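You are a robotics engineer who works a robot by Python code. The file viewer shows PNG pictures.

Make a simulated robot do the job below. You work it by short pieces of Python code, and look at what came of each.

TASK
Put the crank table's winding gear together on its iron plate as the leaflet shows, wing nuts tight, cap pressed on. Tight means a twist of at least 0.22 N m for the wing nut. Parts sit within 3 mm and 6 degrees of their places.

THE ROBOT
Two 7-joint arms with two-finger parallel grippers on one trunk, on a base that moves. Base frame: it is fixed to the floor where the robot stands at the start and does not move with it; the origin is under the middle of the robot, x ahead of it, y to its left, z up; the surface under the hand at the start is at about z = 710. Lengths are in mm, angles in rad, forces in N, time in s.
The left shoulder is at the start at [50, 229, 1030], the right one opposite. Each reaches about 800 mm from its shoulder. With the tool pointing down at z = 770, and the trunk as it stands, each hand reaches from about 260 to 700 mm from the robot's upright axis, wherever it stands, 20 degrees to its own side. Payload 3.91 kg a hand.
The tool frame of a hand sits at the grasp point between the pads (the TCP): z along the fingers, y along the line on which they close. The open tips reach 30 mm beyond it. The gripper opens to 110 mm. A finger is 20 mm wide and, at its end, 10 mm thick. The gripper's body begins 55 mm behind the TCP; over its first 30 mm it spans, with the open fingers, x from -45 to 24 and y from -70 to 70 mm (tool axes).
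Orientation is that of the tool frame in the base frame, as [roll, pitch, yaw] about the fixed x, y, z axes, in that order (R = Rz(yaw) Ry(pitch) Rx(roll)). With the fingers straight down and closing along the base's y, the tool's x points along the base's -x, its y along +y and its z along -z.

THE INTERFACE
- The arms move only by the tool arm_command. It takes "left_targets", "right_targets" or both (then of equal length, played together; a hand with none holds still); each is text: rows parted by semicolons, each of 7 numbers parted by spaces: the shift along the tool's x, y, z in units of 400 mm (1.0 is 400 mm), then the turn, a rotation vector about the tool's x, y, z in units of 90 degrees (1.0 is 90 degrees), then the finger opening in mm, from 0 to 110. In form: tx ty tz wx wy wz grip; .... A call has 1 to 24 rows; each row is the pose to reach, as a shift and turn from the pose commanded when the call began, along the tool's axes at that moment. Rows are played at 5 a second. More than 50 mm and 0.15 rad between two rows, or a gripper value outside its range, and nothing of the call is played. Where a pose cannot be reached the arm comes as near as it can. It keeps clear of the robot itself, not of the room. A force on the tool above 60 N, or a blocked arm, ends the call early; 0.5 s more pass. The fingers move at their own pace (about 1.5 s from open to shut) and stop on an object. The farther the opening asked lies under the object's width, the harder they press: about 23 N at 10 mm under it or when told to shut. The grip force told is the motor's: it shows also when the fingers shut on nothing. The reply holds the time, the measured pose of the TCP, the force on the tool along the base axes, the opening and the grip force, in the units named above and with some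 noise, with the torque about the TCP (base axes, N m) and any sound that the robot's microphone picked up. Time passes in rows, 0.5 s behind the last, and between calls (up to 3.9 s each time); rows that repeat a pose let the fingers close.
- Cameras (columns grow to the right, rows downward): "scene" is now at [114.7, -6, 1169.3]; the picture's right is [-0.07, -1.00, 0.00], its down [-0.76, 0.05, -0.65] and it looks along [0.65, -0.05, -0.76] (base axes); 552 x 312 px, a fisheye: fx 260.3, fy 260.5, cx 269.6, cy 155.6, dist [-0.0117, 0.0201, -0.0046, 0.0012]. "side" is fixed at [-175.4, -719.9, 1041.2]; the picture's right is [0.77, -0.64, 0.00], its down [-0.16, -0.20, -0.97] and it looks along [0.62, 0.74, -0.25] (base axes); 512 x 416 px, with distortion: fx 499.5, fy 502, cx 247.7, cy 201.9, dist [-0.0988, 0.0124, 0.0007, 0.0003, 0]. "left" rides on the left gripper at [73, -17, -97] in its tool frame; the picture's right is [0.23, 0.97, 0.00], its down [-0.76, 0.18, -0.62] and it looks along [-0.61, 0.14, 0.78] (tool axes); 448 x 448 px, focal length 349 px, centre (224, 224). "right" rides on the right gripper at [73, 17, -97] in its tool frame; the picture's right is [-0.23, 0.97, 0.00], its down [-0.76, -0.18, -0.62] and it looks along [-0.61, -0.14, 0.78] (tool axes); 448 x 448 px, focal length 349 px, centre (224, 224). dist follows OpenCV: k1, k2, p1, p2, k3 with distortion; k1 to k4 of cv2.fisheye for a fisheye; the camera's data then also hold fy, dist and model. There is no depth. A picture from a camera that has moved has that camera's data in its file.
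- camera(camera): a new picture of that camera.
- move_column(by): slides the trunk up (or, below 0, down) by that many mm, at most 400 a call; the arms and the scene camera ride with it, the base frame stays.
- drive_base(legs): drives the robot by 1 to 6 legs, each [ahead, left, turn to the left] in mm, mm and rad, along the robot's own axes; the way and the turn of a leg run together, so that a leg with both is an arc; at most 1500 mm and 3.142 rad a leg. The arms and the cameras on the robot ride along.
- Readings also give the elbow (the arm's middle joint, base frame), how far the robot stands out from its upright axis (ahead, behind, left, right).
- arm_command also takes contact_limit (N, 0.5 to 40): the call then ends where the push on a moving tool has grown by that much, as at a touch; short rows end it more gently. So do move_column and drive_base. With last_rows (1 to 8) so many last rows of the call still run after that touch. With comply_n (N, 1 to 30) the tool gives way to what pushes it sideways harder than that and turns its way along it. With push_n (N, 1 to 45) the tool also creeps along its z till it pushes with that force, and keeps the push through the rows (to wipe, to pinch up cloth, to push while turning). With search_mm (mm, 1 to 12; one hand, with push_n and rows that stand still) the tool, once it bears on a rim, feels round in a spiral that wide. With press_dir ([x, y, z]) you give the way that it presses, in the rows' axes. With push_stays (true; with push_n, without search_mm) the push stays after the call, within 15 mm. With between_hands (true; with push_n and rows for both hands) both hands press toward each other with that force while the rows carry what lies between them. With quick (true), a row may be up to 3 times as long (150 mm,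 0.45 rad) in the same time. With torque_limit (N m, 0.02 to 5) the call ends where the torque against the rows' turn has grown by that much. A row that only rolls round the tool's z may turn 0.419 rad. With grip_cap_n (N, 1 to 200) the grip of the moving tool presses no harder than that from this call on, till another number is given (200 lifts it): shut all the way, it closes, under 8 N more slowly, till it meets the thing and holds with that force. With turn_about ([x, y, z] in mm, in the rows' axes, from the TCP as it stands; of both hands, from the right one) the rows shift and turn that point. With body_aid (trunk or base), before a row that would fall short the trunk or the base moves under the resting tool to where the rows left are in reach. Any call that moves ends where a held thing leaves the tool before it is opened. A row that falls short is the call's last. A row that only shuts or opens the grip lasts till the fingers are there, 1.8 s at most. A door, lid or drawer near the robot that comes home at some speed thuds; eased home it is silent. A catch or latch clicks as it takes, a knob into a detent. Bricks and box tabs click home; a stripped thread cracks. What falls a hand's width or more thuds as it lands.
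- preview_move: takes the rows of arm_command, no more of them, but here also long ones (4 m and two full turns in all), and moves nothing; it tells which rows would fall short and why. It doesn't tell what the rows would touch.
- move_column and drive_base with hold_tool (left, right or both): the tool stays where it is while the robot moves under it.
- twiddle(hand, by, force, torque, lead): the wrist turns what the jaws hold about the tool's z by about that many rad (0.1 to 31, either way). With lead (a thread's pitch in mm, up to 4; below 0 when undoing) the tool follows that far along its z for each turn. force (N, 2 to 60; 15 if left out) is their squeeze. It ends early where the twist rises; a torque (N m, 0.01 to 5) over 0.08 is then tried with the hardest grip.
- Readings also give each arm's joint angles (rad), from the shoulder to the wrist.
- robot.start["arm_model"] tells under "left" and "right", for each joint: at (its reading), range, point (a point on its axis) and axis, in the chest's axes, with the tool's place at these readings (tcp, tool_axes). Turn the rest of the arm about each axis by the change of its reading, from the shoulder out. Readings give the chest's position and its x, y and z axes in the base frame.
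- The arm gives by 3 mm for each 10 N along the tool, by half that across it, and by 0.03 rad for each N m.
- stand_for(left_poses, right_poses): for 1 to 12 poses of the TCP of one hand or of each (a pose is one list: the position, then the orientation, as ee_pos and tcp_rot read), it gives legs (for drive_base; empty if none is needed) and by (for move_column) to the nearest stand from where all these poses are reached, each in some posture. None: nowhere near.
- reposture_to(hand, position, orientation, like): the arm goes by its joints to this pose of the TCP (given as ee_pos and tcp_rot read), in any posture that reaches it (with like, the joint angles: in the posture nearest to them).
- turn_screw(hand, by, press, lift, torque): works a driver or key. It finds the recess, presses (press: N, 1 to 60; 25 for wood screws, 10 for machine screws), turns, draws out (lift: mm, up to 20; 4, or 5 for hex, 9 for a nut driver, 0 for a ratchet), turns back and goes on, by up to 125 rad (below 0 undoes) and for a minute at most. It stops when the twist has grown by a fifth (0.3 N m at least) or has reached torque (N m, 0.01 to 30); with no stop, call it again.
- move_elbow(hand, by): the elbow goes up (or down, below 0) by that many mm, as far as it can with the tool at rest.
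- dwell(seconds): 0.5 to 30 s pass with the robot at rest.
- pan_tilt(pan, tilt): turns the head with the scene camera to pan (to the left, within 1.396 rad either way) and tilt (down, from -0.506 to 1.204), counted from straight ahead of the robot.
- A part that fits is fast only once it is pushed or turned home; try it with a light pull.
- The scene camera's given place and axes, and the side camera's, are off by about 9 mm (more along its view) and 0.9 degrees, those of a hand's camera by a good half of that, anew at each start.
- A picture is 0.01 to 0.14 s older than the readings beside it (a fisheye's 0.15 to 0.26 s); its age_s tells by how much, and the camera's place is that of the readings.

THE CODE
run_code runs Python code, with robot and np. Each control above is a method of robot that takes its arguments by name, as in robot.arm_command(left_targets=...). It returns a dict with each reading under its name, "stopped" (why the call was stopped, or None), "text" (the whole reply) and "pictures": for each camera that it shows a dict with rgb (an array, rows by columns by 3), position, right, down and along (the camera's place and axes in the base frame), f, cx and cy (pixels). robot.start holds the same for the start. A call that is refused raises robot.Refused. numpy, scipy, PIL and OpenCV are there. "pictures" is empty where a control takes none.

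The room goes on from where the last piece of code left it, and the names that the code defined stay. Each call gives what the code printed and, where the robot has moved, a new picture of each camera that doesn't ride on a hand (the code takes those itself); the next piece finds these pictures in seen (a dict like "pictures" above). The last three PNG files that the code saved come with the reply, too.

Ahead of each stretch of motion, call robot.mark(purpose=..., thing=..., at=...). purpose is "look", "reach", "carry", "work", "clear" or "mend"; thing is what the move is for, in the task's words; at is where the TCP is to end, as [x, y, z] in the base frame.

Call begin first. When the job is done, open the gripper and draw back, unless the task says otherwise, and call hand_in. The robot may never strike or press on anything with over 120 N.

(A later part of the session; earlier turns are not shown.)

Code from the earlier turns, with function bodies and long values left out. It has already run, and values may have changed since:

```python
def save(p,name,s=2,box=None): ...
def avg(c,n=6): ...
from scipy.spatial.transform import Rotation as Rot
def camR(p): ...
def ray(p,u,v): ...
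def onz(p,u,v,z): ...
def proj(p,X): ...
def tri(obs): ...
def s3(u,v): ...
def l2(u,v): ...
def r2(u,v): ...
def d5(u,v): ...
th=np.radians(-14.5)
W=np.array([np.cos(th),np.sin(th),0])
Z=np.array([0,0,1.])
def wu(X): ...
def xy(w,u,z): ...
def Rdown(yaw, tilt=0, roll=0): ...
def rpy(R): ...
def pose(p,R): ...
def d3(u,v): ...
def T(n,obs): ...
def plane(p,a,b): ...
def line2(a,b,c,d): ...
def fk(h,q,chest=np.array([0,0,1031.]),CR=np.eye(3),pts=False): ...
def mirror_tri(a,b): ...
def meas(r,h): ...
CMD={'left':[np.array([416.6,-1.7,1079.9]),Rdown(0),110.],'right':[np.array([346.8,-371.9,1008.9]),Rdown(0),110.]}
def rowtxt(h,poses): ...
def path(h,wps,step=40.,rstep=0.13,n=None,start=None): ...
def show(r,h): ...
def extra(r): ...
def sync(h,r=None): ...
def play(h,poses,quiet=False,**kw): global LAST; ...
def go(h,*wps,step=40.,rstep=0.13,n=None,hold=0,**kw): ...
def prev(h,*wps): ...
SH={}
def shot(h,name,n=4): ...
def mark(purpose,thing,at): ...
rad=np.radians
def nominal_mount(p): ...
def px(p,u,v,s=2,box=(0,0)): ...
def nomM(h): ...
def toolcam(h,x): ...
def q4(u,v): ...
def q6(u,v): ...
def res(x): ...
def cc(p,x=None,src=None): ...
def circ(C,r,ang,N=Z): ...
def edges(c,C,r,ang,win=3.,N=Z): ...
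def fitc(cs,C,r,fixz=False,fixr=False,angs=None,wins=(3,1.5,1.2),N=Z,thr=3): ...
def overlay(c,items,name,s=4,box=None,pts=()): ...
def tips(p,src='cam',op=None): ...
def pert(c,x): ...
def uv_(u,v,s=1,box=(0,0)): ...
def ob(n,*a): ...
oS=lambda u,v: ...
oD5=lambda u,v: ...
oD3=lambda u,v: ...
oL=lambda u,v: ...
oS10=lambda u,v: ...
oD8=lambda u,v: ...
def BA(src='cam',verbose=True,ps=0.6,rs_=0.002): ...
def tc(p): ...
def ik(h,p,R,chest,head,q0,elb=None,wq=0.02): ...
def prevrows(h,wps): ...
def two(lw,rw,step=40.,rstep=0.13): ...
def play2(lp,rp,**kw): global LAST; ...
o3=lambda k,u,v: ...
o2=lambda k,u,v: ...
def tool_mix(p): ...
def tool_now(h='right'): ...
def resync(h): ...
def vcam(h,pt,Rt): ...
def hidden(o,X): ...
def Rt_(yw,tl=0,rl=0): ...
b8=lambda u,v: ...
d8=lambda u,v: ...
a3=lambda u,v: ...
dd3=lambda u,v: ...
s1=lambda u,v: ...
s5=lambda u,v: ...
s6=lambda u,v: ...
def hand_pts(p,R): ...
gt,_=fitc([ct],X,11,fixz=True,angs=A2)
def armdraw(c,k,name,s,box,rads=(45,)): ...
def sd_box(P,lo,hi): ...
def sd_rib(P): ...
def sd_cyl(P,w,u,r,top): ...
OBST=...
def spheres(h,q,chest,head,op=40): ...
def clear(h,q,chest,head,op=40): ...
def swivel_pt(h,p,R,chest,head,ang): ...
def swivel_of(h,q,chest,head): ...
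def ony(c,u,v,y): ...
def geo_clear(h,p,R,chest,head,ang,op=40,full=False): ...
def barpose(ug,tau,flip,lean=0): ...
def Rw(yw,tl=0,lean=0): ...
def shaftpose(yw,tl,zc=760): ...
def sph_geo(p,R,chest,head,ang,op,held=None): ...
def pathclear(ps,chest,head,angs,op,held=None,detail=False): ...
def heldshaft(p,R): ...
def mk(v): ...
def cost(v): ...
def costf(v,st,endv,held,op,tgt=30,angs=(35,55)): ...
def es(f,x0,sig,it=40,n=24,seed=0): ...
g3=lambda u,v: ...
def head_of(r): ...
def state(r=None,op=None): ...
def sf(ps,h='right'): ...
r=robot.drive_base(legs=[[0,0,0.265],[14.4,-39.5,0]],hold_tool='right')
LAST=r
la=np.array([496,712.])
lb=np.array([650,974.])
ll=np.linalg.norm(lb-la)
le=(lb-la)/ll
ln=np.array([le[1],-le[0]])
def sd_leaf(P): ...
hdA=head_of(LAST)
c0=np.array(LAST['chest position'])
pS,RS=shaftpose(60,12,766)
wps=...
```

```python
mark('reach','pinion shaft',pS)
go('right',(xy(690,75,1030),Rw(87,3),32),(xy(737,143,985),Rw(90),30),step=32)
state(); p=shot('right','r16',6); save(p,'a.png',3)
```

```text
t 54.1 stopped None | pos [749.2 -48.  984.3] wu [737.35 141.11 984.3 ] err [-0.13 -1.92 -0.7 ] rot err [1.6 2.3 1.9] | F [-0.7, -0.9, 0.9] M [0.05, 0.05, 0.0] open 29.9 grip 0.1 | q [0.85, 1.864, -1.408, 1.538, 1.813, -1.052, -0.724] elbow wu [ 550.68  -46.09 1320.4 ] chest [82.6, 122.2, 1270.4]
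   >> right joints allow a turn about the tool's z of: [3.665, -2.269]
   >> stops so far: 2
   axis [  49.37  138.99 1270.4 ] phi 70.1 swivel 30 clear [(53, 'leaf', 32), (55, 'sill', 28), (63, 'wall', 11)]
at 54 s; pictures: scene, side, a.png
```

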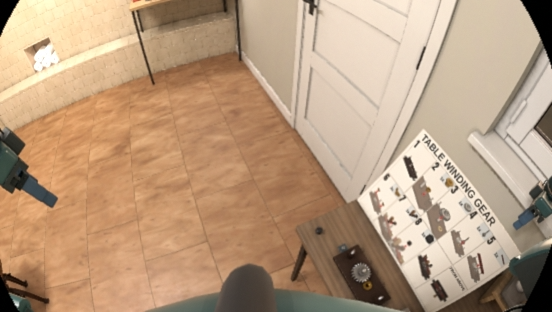

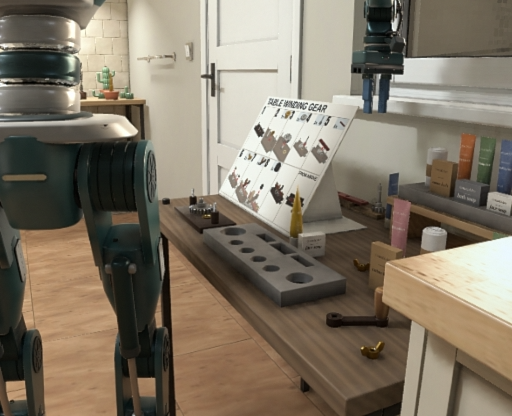

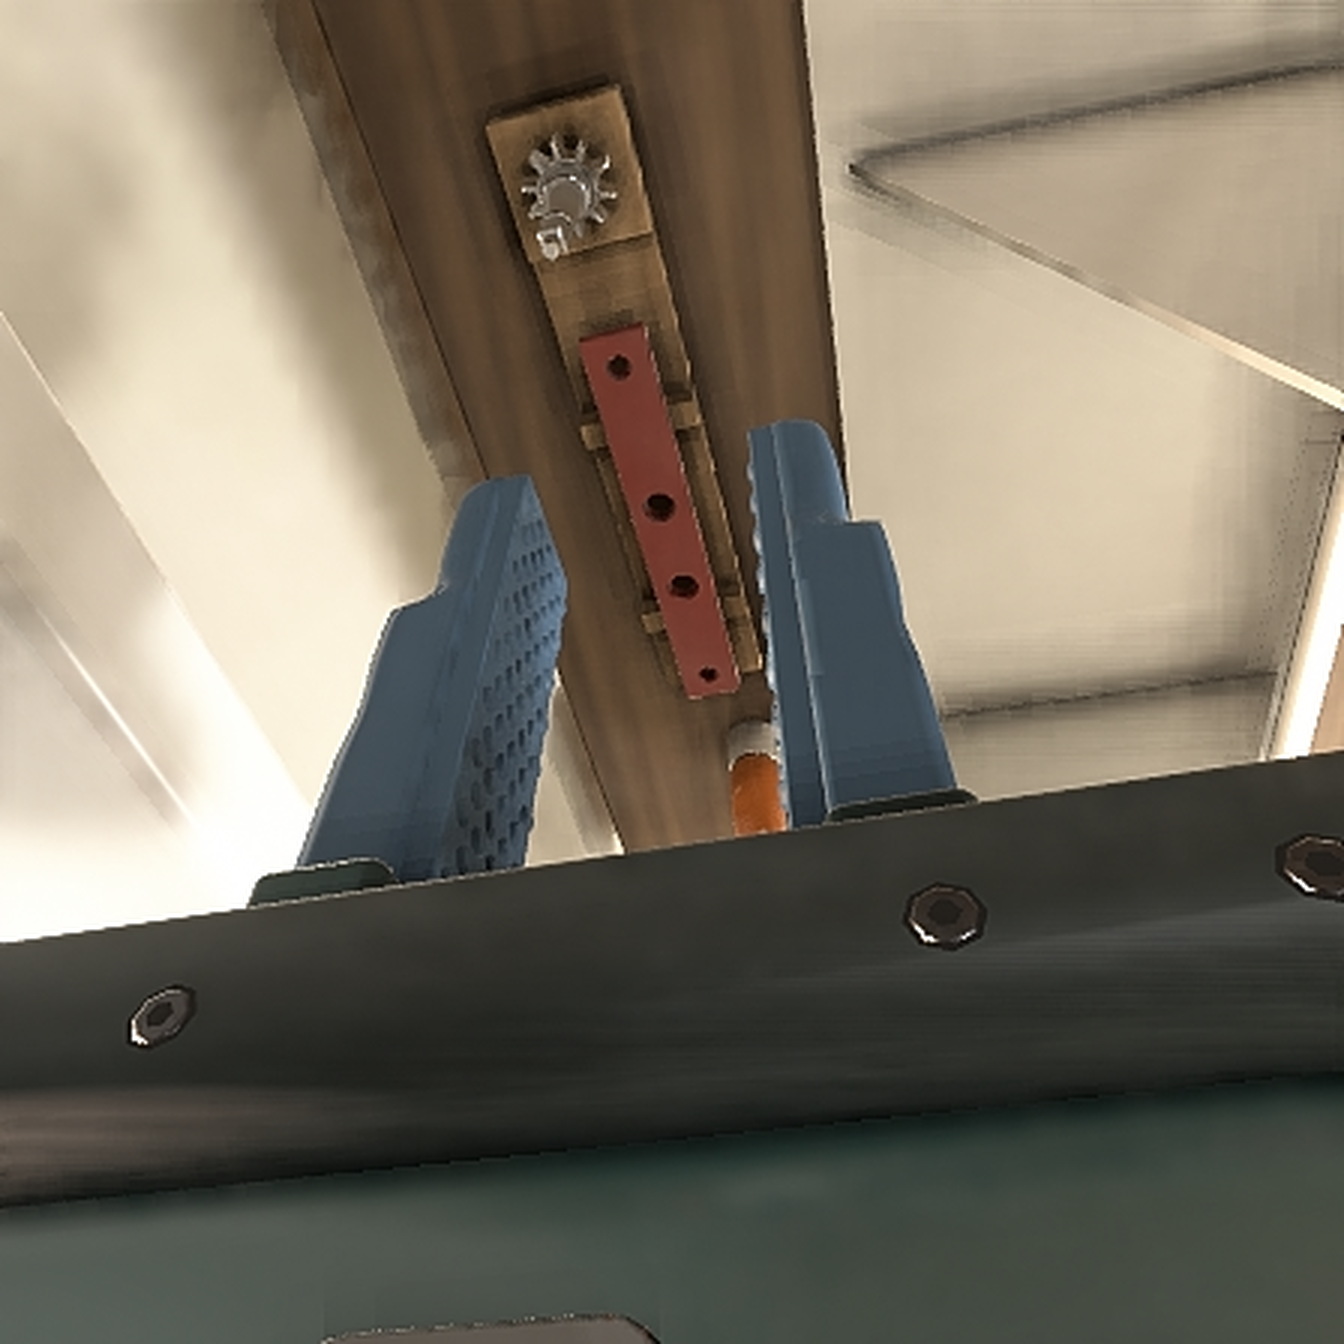

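```python
c16=cc('r16'); h3=lambda u,v:(c16,*uv_(u,v,3))
T('shaft top',[h3(551,253),g3(388,580),b8(517,700),d8(722,103)])
BH=[T('bar hole',[h3(*a),b8(*b)]) for a,b in zip([(618,366),(659,506),(683,586),(708,674)],[(756,524),(968,648),(1088,720),(1220,801)])]
print('orange base',wu(onz(*h3(752,738),710)))
for z in (946,): print('sill low',wu(onz(*h3(0,312),z)),wu(onz(*h3(312,830),z)))
for z in (977,): print('sill top',wu(onz(*h3(80,650),z)),wu(onz(*h3(190,825),z)))
print(line2(h3(0,312),h3(312,830),g3(0,828),g3(140,922)))
print('wall',wu(onz(*h3(262,10),710)))
save(SH['r16'],'a.png',14,(160,25,225,100)); save(SH['r15'],'b.png',14,(110,135,165,205))
```

```text
shaft top [783.29 -49.67 790.75] wu [770.78 148.03 790.75] [1.1, 1.1, 0.8, 1.0]
bar hole [797.87   8.87 729.88] wu [770.23 208.35 729.88] [1.2, 1.2]
bar hole [811.15  65.95 729.49] wu [768.8  266.95 729.49] [1.2, 1.2]
bar hole [819.87 103.43 729.48] wu [767.86 305.41 729.48] [0.9, 0.9]
bar hole [831.17 149.8  729.5 ] wu [767.19 353.14 729.5 ] [0.5, 0.5]
orange base [757.2  412.25 710.  ]
sill low [818.87  96.84 946.  ] [821.53 201.96 946.  ]
sill top [813.88 132.92 977.  ] [816.54 167.21 977.  ]
[[ 803.34 -200.    957.18]
 [ 812.85   -0.    950.98]
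 [ 822.35  200.    944.79]
 [ 831.85  400.    938.59]]
wall [852.76  81.54 710.  ]
at 54 s; pictures: a.png, b.png
```

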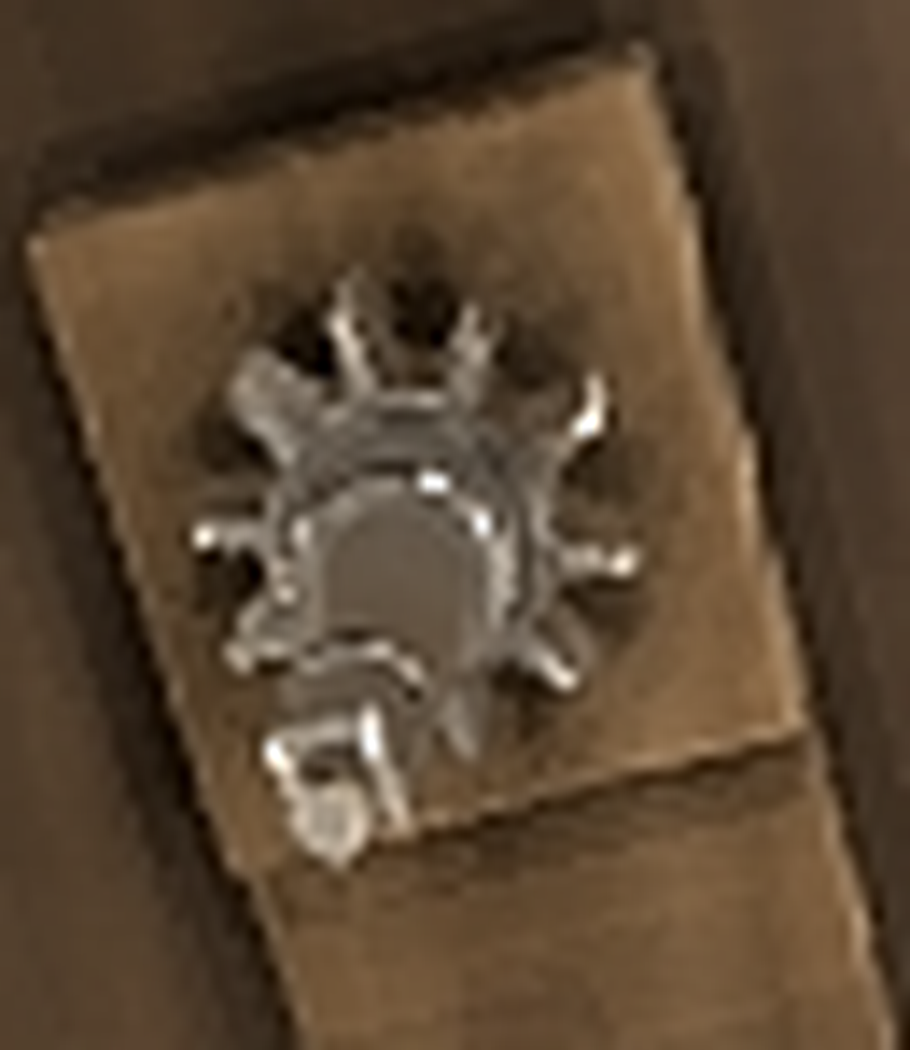

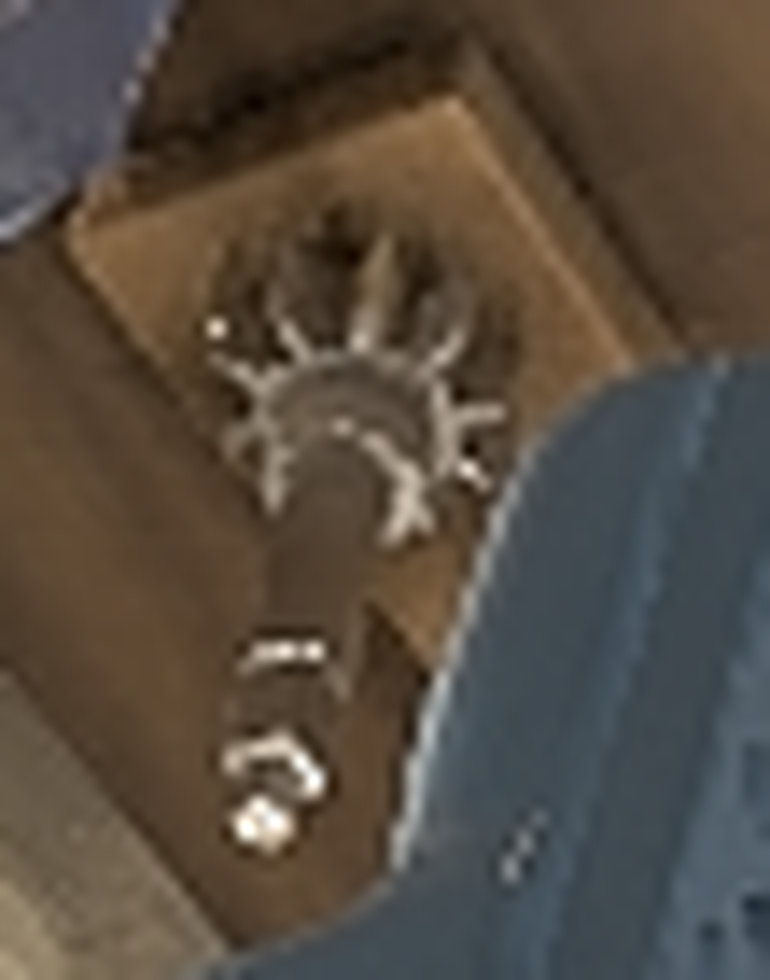

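```python
OBST['orange']=lambda P:sd_cyl(P,757,416,20,834); OBST['sill']=lambda P:sd_box(P,[817,-306,945],[950,428,978])
SHX=xy(769.8,147.0,0)
def shaftpose(yw,tl,zc):
    R=Rw(yw,tl); return SHX+zc*Z-20*R[:,2],R
pS,RS=shaftpose(60,12,764); chA=np.array(LAST['chest position'])
wps=[(xy(736.5,145,900),Rw(90),30),(xy(738,146,848),Rw(89,1),30),(pS+[0,0,42]-8*W,Rw(68,9),28)]
ps=path('right',wps,step=20,rstep=.09); print(len(ps),pathclear(ps,chA,hdA,(20,35),30,None,True))
print(pathclear([(pS+[0,0,z_],RS,0) for z_ in (40,30,20,10,0)],chA,hdA,(20,35),28,None,True))
```

```text
13 [(52, 'sill'), (46, 'sill'), (31, 'sill'), (21, 'sill'), (19, 'leaf'), (20, 'sill'), (19, 'sill'), (18, 'sill'), (14, 'sill'), (12, 'sill'), (10, 'sill'), (9, 'sill'), (9, 'sill')]
[(10, 'sill'), (20, 'sill'), (26, 'sill'), (25, 'sill'), (21, 'blue')]
at 54 s; pictures: none, as the robot has not moved
```

```python
wps=[(xy(736.5,145,900),Rw(90),62),(xy(739,146,815),Rw(90),82)]
ps=path('right',wps,step=24); print(len(ps),pathclear(ps,chA,hdA,(20,35),82,None,True))
ps2=path('right',[(pS+[0,0,8],Rw(63,11),44),(pS,RS,26)],step=12,rstep=.1,start=list(ps[-1])); print(len(ps2),[pathclear([a],chA,hdA,(20,35),a[2],None,True)[0] for a in ps2])
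print('finger-shaft',[round(float(min(a[2]/2-abs((a[1].T@(SHX+z_*Z-a[0]))[1])-5 for z_ in (765,790)))) for a in ps2])
mark('reach','pinion shaft',pS)
play('right',ps); state(); p=shot('right','r17',6); save(p,'a.png',3)
```

```text
9 [(26, 'sill'), (26, 'sill'), (26, 'sill'), (19, 'leaf'), (20, 'sill'), (20, 'sill'), (19, 'sill'), (27, 'sill'), (33, 'rib')]
8 [(30, 'sill'), (26, 'sill'), (25, 'sill'), (21, 'sill'), (19, 'sill'), (20, 'sill'), (23, 'sill'), (21, 'blue')]
finger-shaft [8, 12, 16, 19, 19, 18, 13, 8]
t 56.6 stopped None | pos [751.8 -44.9 813.8] wu [739.1  144.77 813.8 ] err [-0.22 -1.22 -1.2 ] rot err [0.6 2.5 1.9] | F [-0.4, 0.2, 0.4] M [0.01, -0.02, -0.05] open 81.4 grip 0.0 | q [0.674, 1.482, -1.63, 1.169, 1.986, -0.684, -0.86] elbow wu [ 579.21   30.91 1232.7 ] chest [82.6, 122.3, 1270.4]
   >> right joints allow a turn about the tool's z of: [3.84, -2.094]
   >> stops so far: 2
   axis [  49.35  139.09 1270.4 ] phi 70.1 swivel 48 clear [(33, 'sill', 11), (34, 'rib', 32), (45, 'leaf', 23)]
at 57 s; pictures: scene, side, a.png
```

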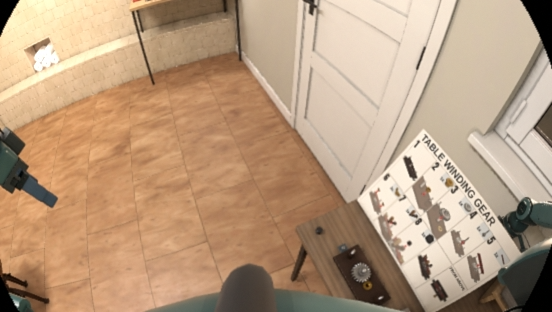

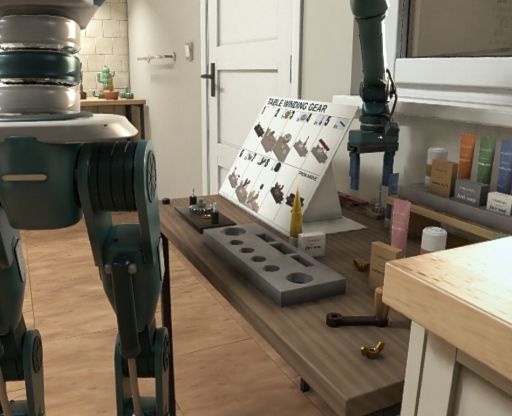

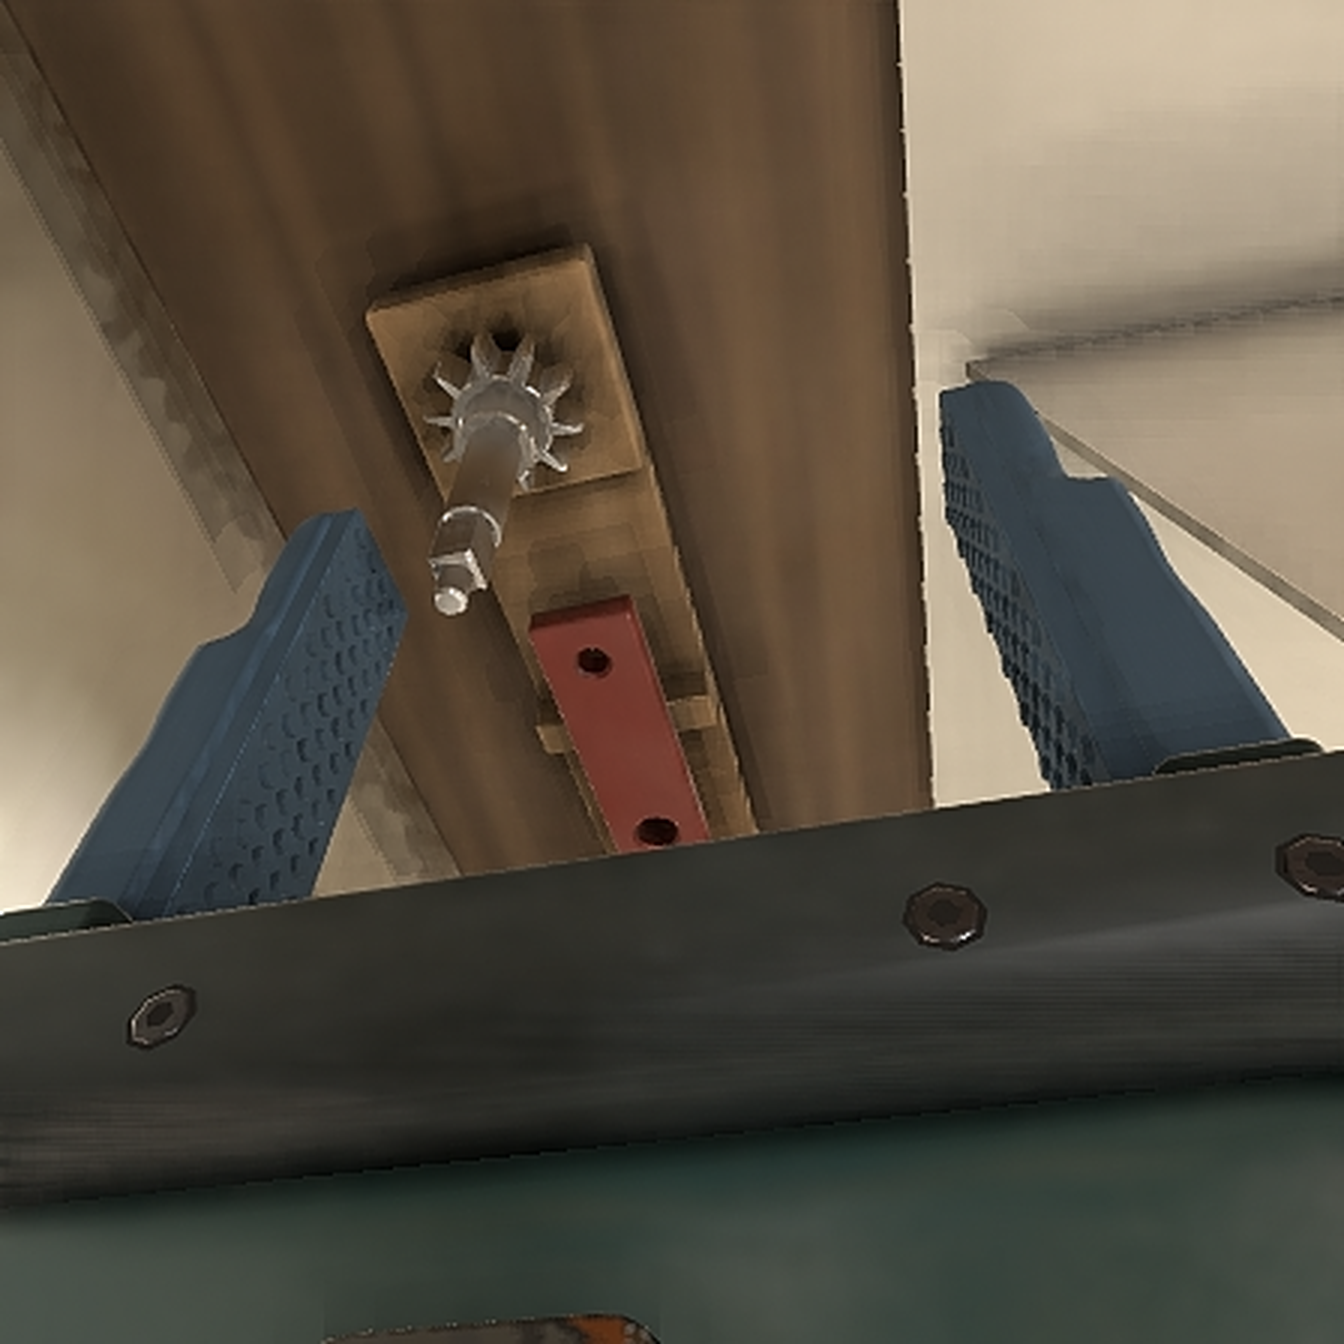

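```python
c17=cc('r17'); k3=lambda u,v:(c17,*uv_(u,v,3))
save(SH['r17'],'a.png',14,(130,100,210,215))
X=T('top',[k3(450,600),h3(551,253),g3(388,580),b8(517,700),d8(722,103)])
T('top close',[k3(450,600),b8(517,700),d8(722,103)])
T('bar hole1',[k3(594,661),h3(618,366),b8(756,524)]);T('bar hole2',[k3(657,831),h3(659,506),b8(968,648)])
T('block corner',[k3(590,258),b8(485,168),(c16,*uv_(655,68,14,(160,25)))])
for z in (791,792): print(fitc([c17],onz(*k3(450,600),z),2,fixz=True,wins=(1.5,1)))
for z in (730,732): 
    a,e=fitc([c17],onz(*k3(504,424),z),9,fixz=True,wins=(2,1.5,1),angs=[np.linspace(0,6.28,60)]); print(a,wu(a[:3]),e)
```

```text
top [783.34 -49.51 790.77] wu [770.78 148.2  790.77] [0.5, 1.1, 1.1, 0.9, 1.0]
top close [782.71 -49.87 791.38] wu [770.26 147.69 791.38] [0.6, 1.0, 0.5]
bar hole1 [797.45   9.04 730.53] wu [769.79 208.42 730.53] [1.0, 1.7, 0.8]
bar hole2 [810.7   65.82 730.29] wu [768.4  266.71 730.29] [0.8, 1.6, 1.0]
block corner [756.57 -66.02 719.64] wu [749.   125.51 719.64] [1.1, 0.1, 1.1]
(array([783.39, -48.86, 791.  ,   2.35]), 0.08290529300236031)
(array([782.83, -49.37, 792.  ,   2.34]), 0.09021441964315717)
[784.13 -47.84 730.     9.62] [771.13 150.01 730.  ] 0.09498045337455743
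[783.71 -48.73 732.     9.83] [770.95 149.05 732.  ] 0.07684553142965758
at 57 s; pictures: a.png
```

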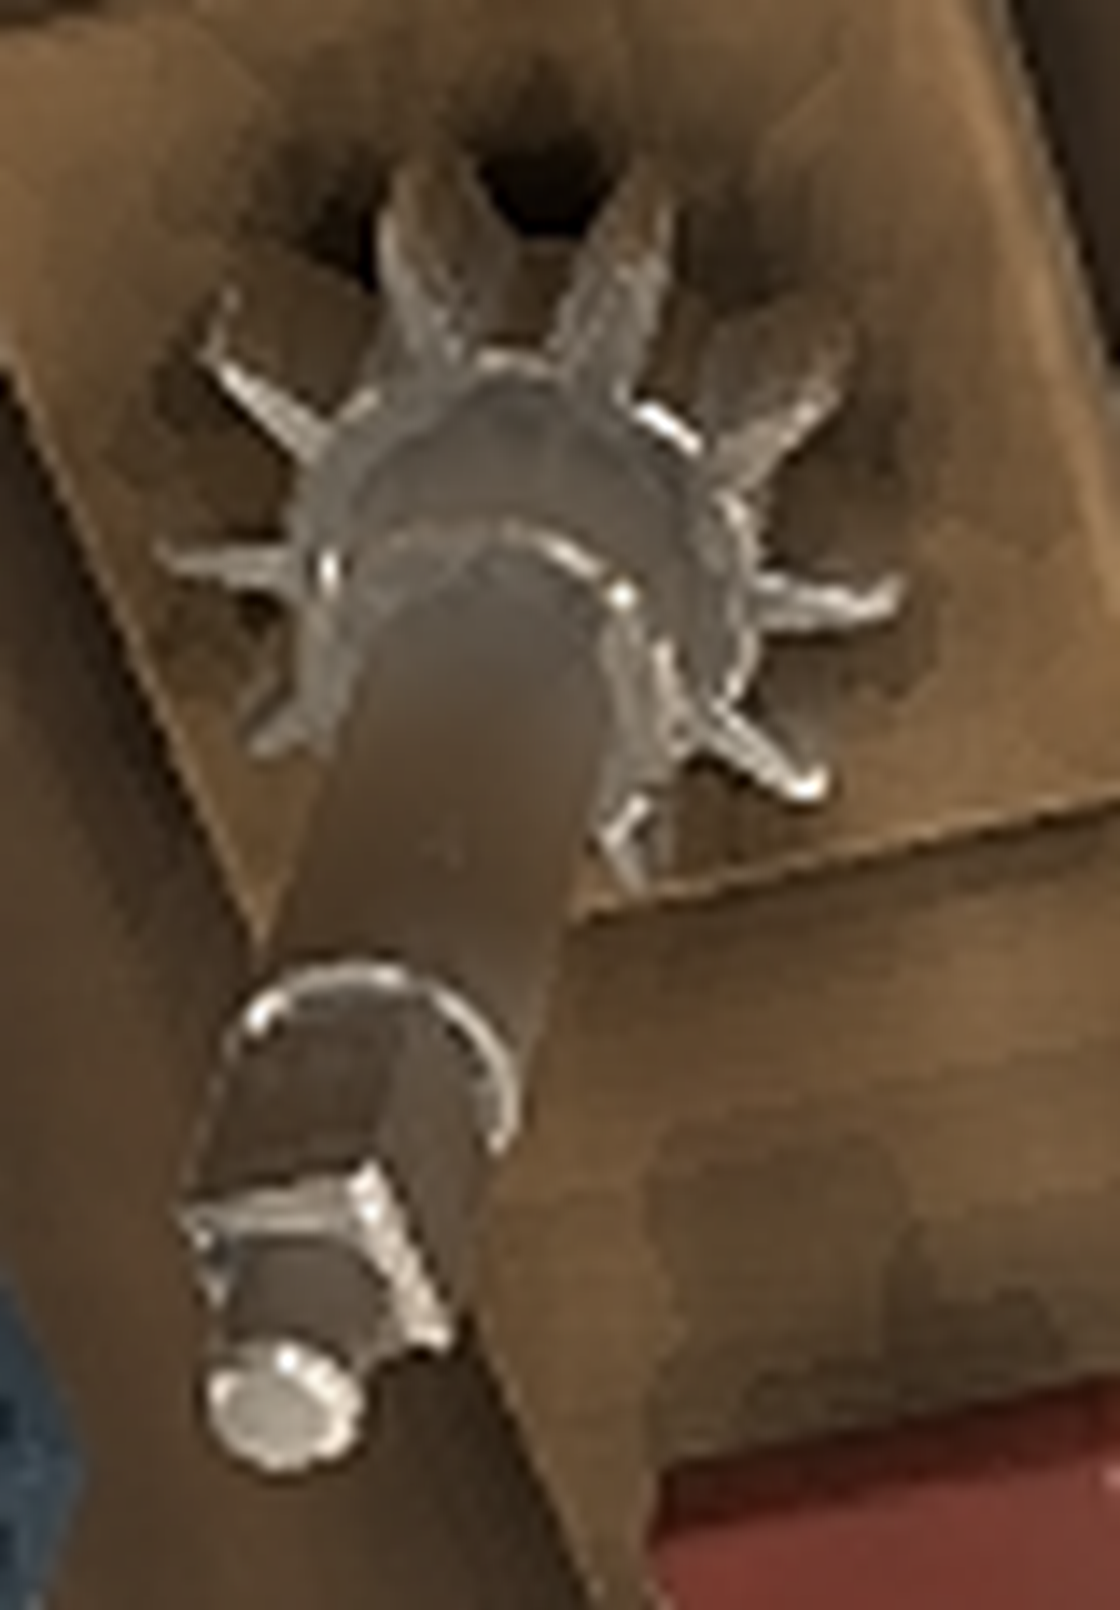

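```python
k14=lambda u,v:(c17,*uv_(u,v,14,(130,100)))
SHX=np.array([783.4,-49.0,0])
def z_on_axis(c,u,v,A):
    d=ray(c,u,v);o=c['position']; t=((A-o)[:2]@d[:2])/(d[:2]@d[:2]); X=o+d*t; return X[2],np.linalg.norm((X-A)[:2])
for nm,a in dict(top=(280,1412),sqtop=(312,1283),shoulder=(375,1100),collar=(487,690),pinion=(528,590)).items(): print(nm,z_on_axis(*k14(*a),SHX))
sq=[wu(onz(*k14(*a),784)) for a in [(180,1217),(378,1160),(452,1340)]]; print(sq,np.degrees(np.arctan2(*(sq[1]-sq[0])[[1,0]])),np.degrees(np.arctan2(*(sq[2]-sq[1])[[1,0]])))
tt=np.array([wu(onz(*k14(*a),732)) for a in [(160,562),(215,365),(385,235),(655,255),(835,395),(890,605),(815,795),(255,750)]]); print(tt)
cen=(tt[0]+tt[5])/2; ang=np.degrees(np.arctan2(tt[:,1]-cen[1],tt[:,0]-cen[0])); print(cen,ang,ang%36,np.linalg.norm((tt-cen)[:,:2],axis=1))
# big gear's teeth as left (r14)
c14=cc('r14'); gt_=np.array([wu(onz(c14,*uv_(*a,3),738)) for a in [(641,326),(703,333),(758,356),(806,392),(832,438),(841,493),(470,460),(488,409),(526,368),(579,341)]])
gc=wu(onz(c14,*proj(c14,tool_mix(SH['r14'])[0]+tool_mix(SH['r14'])[1]@gt[:3]),748)); an=np.degrees(np.arctan2(gt_[:,1]-gc[1],gt_[:,0]-gc[0])); print(gc,an,(an+90)%(360/21),np.linalg.norm((gt_-gc)[:,:2],axis=1))
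```

```text
top (np.float64(791.4395896209626), np.float64(0.08336594167032624))
sqtop (np.float64(784.2733568791408), np.float64(0.12091651565487535))
shoulder (np.float64(772.8370267812098), np.float64(0.12578303099947993))
collar (np.float64(742.5997393800843), np.float64(0.2740828336900478))
pinion (np.float64(733.5047993031521), np.float64(0.12876975190875245))
[array([774.22, 145.49, 784.  ]), array([767.25, 144.8 , 784.  ]), array([767.19, 151.9 , 784.  ])] -174.30503319300288 90.48887584093193
[[785.32 145.05 732.  ]
 [780.14 137.57 732.  ]
 [771.77 133.97 732.  ]
 [761.72 136.99 732.  ]
 [756.43 144.03 732.  ]
 [756.73 153.22 732.  ]
 [762.15 160.89 732.  ]
 [784.49 153.9  732.  ]]
[771.03 149.14 732.  ] [ -15.95  -51.75  -87.19 -127.47 -160.71  164.05  127.04   19.47] [20.05 20.25 20.81 16.53 19.29 20.05 19.04 19.47] [14.87 14.72 15.19 15.31 15.46 14.87 14.73 14.28]
[383.23 303.4  748.  ] [-115.05 -132.71 -149.98 -167.92  175.31  156.51  -43.34  -61.37  -78.92  -96.67] [ 9.24  8.72  8.59  7.8   8.17  6.51 12.38 11.49 11.08 10.47] [26.71 26.65 26.75 27.41 27.42 27.42 27.1  27.2  26.89 26.44]
at 57 s; pictures: none, as the robot has not moved
```

```python
off=CMD['right'][0]-tool_mix(SH['r17'])[0]; print(off)
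pS,RS=shaftpose(60,12,763)
ps2=path('right',[(pS+off+[0,0,8],Rw(63,11),44),(pS+off,RS,24)],step=12,rstep=.1)
r=play('right',ps2+[(pS+off,RS,0)]); state()
p=shot('right','r18',6); save(p,'a.png',3); save(p,'b.png',9,(160,100,280,250))
```

```text
[-0.04  1.58  0.94]
t 59.3 stopped None | pos [780.5 -51.4 783.3] wu [768.51 145.66 783.3 ] err [ 0.05 -1.01 -0.2 ] rot err [ 3.6 -1.4  0.8] | F [1.3, 0.8, 0.7] M [-0.05, -0.02, -0.01] open 9.3 grip 23.2 | q [0.501, 1.396, -1.583, 0.993, 2.464, -0.457, -0.784] elbow wu [ 576.31   38.94 1205.6 ] chest [82.6, 122.3, 1270.4]
   >> right joints allow a turn about the tool's z of: [4.014, -2.269]
   >> stops so far: 2
   axis [  49.35  139.09 1270.4 ] phi 70.1 swivel 56 clear [(21, 'blue', 20), (25, 'sill', 40), (27, 'wall', 0)]
at 59 s; pictures: scene, side, a.png, b.png
```

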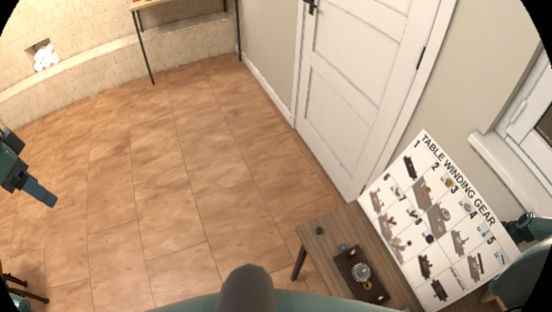

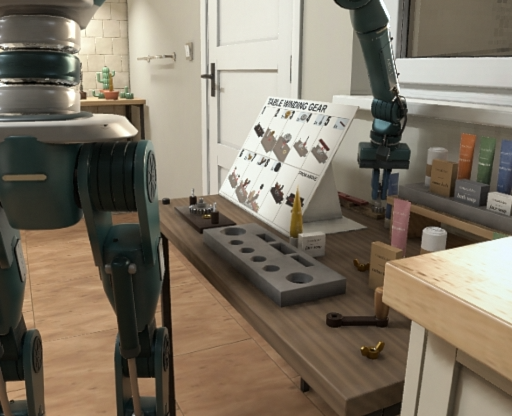

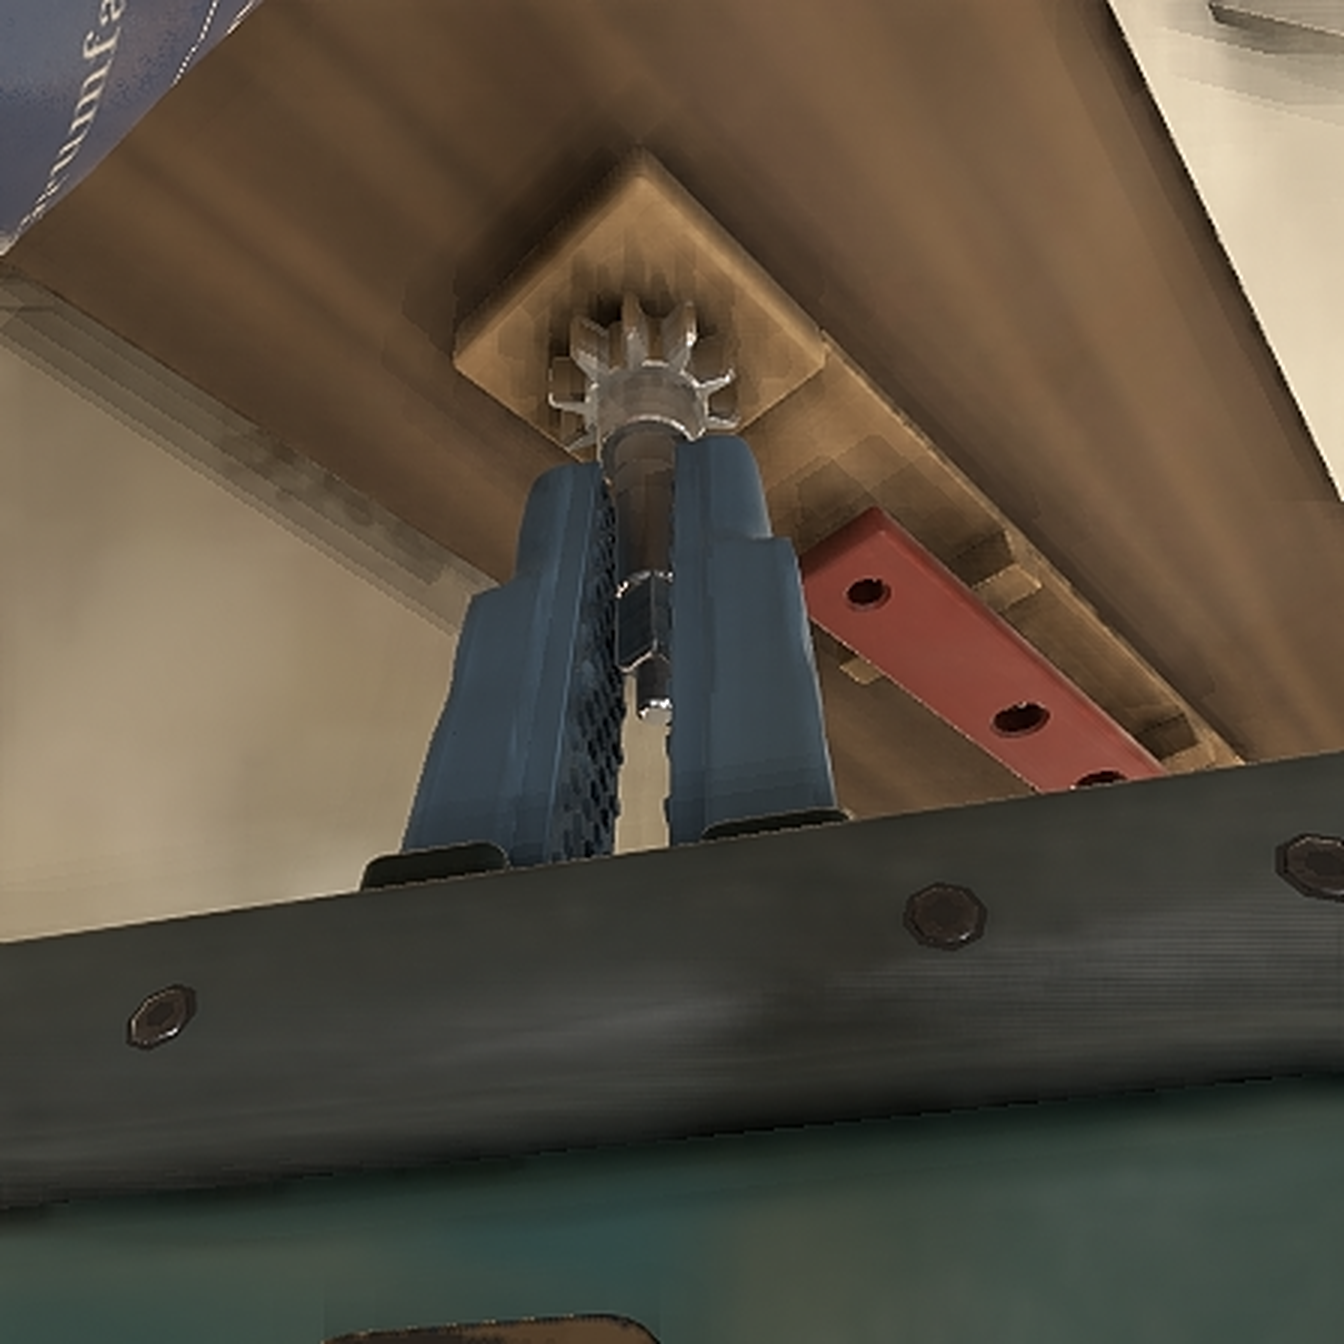

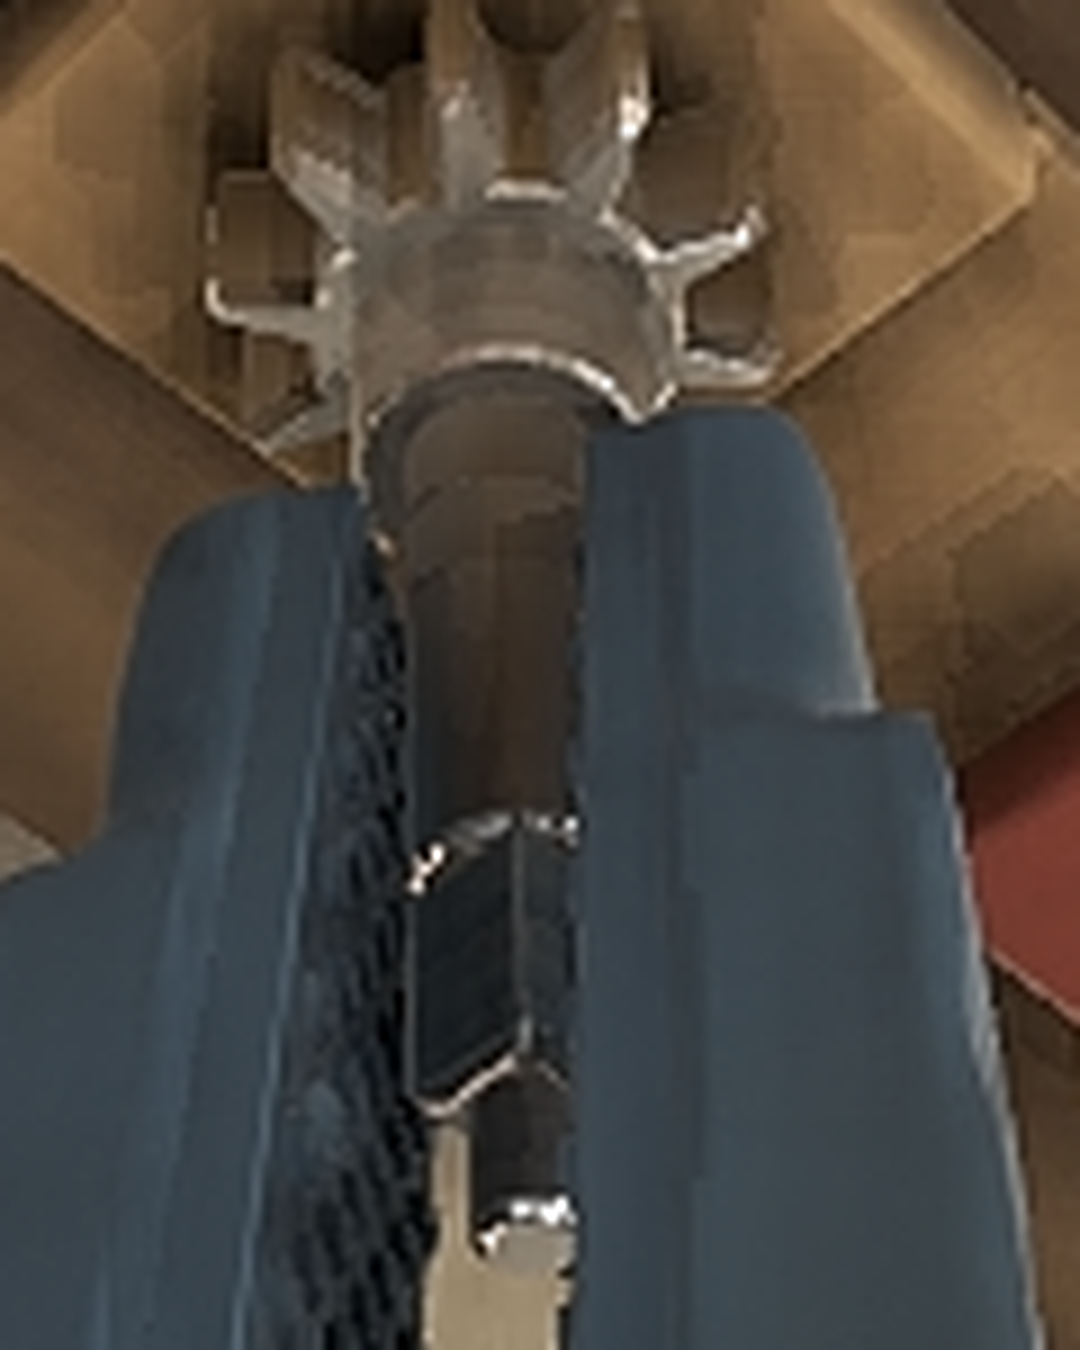

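```python
pt,Rt=tool_mix(SH['r18']); held=np.array([np.r_[Rt.T@(SHX+z_*Z-pt),r_] for z_,r_ in ((714,6),(727,16))])
SH_tool=[Rt.T@(SHX+z_*Z-pt) for z_ in (720.5,791.4)]; print(SH_tool)
p0=CMD['right'][0].copy(); BUSH=np.array([438.1,159.9,0]); dS=p0-SHX; dS[2]=0
w1=[(p0+[0,0,14],RS,0),(xy(752,146,812),Rw(76,7),0),(xy(738,146,835),Rw(90,1),0),(xy(736.5,145,900),Rw(90),0),(xy(736,148,1010),Rw(90),0),(xy(705,165,1075),Rw(86,3),0)]
w2=[(xy(630,195,1085),Rw(80,6),0),(xy(560,225,990),Rw(72,9),0),(xy(490,250,885),Rw(64,11),0),(xy(425,259,845),RS,0),(BUSH+dS+835*Z,RS,0)]
ps=path('right',w1+w2,step=36,rstep=.11); print(len(ps))
for a,c_ in zip(ps,pathclear(ps,chA,hdA,(20,50),10,held,True)): print(wu(a[0]).round(),c_,round(swivel_pt('right',a[0],a[1],chA,hdA,0)[1]),end=' | ')
prev('right',*(w1+w2+[(BUSH+dS+785*Z,RS,0)]))
```

```text
[array([ 9.23, -0.47, 62.14]), array([-5.74, -0.36, -7.17])]
27
[768. 147. 798.] (25, 'sill') 548 | [765. 147. 804.] (24, 'sill') 546 | [758. 146. 808.] (27, 'sill') 542 | [751. 146. 813.] (24, 'sill') 537 | [744. 146. 820.] (22, 'sill') 529 | [739. 146. 830.] (22, 'sill') 522 | [737. 146. 853.] (20, 'sill') 510 | [737. 145. 894.] (20, 'sill') 493 | [736. 145. 930.] (24, 'sill') 481 | [736. 146. 965.] (50, 'sill') 471 | [ 736.  147. 1000.] (61, 'leaf') 463 | [ 731.  151. 1036.] (59, 'leaf') 453 | [ 713.  161. 1069.] (54, 'leaf') 433 | [ 688.  172. 1079.] (44, 'leaf') 409 | [ 652.  186. 1084.] (34, 'leaf') 373 | [ 623.  198. 1084.] (43, 'leaf') 344 | [ 601.  208. 1063.] (43, 'rib') 324 | [ 582.  216. 1029.] (42, 'rib') 309 | [563. 224. 995.] (40, 'rib') 300 | [544. 231. 965.] (41, 'rib') 294 | [526. 239. 934.] (41, 'rib') 294 | [508. 245. 905.] (42, 'rib') 296 | [485. 251. 881.] (49, 'rib') 298 | [456. 256. 860.] (63, 'rib') 297 | [424. 259. 845.] (82,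 'rib') 294 | [396. 261. 837.] (103, 'rib') 290 | [382. 262. 835.] (114, 'rib') 288 | preview: every row is in reach
at 59 s; pictures: scene, side
```

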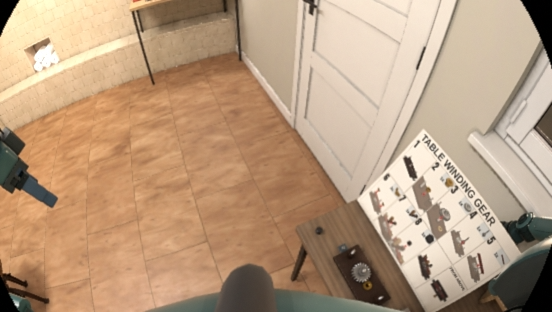

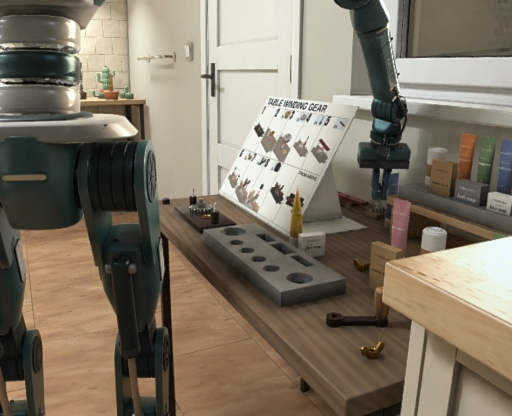

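```python
mark('carry','pinion shaft',BUSH+dS+788*Z)
lift=[(p0+[0,0,z_],RS,0) for z_ in (5,11,16)]
ps=lift+path('right',[(xy(752,146,813),Rw(76,7),0)]+w1[2:]+w2[:1],step=36,rstep=.11,start=list(lift[-1])); print(len(ps))
r=play('right',ps); state()
if not r['stopped'] and r['right_opening']>8:
    p=shot('right','r19',3); save(p,'b.png',2)
    go('right',*w2[1:],step=38); state(); p=shot('right','r20',6); save(p,'a.png',3)
```

```text
19
t 63.5 stopped None | pos [ 658.7   30.1 1085.3] wu [ 630.18  194.07 1085.3 ] err [-0.06 -0.95  0.3 ] rot err [-8.6  2.2  0.2] | F [-0.1, 0.1, -0.9] M [-0.01, 0.02, 0.03] open 9.3 grip 22.7 | q [0.909, 2.098, -1.173, 2.047, 1.791, -1.166, -0.195] elbow wu [ 505.96  -85.23 1362.  ] chest [82.1, 123.1, 1271.5]
   >> right joints allow a turn about the tool's z of: [3.84, -2.793]
   >> stops so far: 2
   axis [  48.66  139.74 1271.5 ] phi 70.1 swivel 21 clear [(68, 'rib', 36), (81, 'leaf', 28), (166, 'wall', 0)]
t 66.4 stopped None | pos [433.8 156.8 834.1] wu [380.72 260.42 834.1 ] err [-1.35 -1.71 -0.9 ] rot err [-3.6  2.7  0.3] | F [0.4, -0.4, -0.8] M [0.02, 0.02, 0.0] open 9.3 grip 22.9 | q [0.59, 1.23, -1.662, 2.29, 0.339, -1.112, 1.607] elbow wu [ 572.57   72.57 1168.3 ] chest [83.1, 122.0, 1271.0]
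   >> right joints allow a turn about the tool's z of: [1.571, -4.887]
   >> stops so far: 2
   axis [  49.91  138.92 1271.  ] phi 70.1 swivel 14 clear [(118, 'rib', 52), (133, 'leaf', 24), (166, 'yellow', 10)]
at 66 s; pictures: scene, side, b.png, a.png
```

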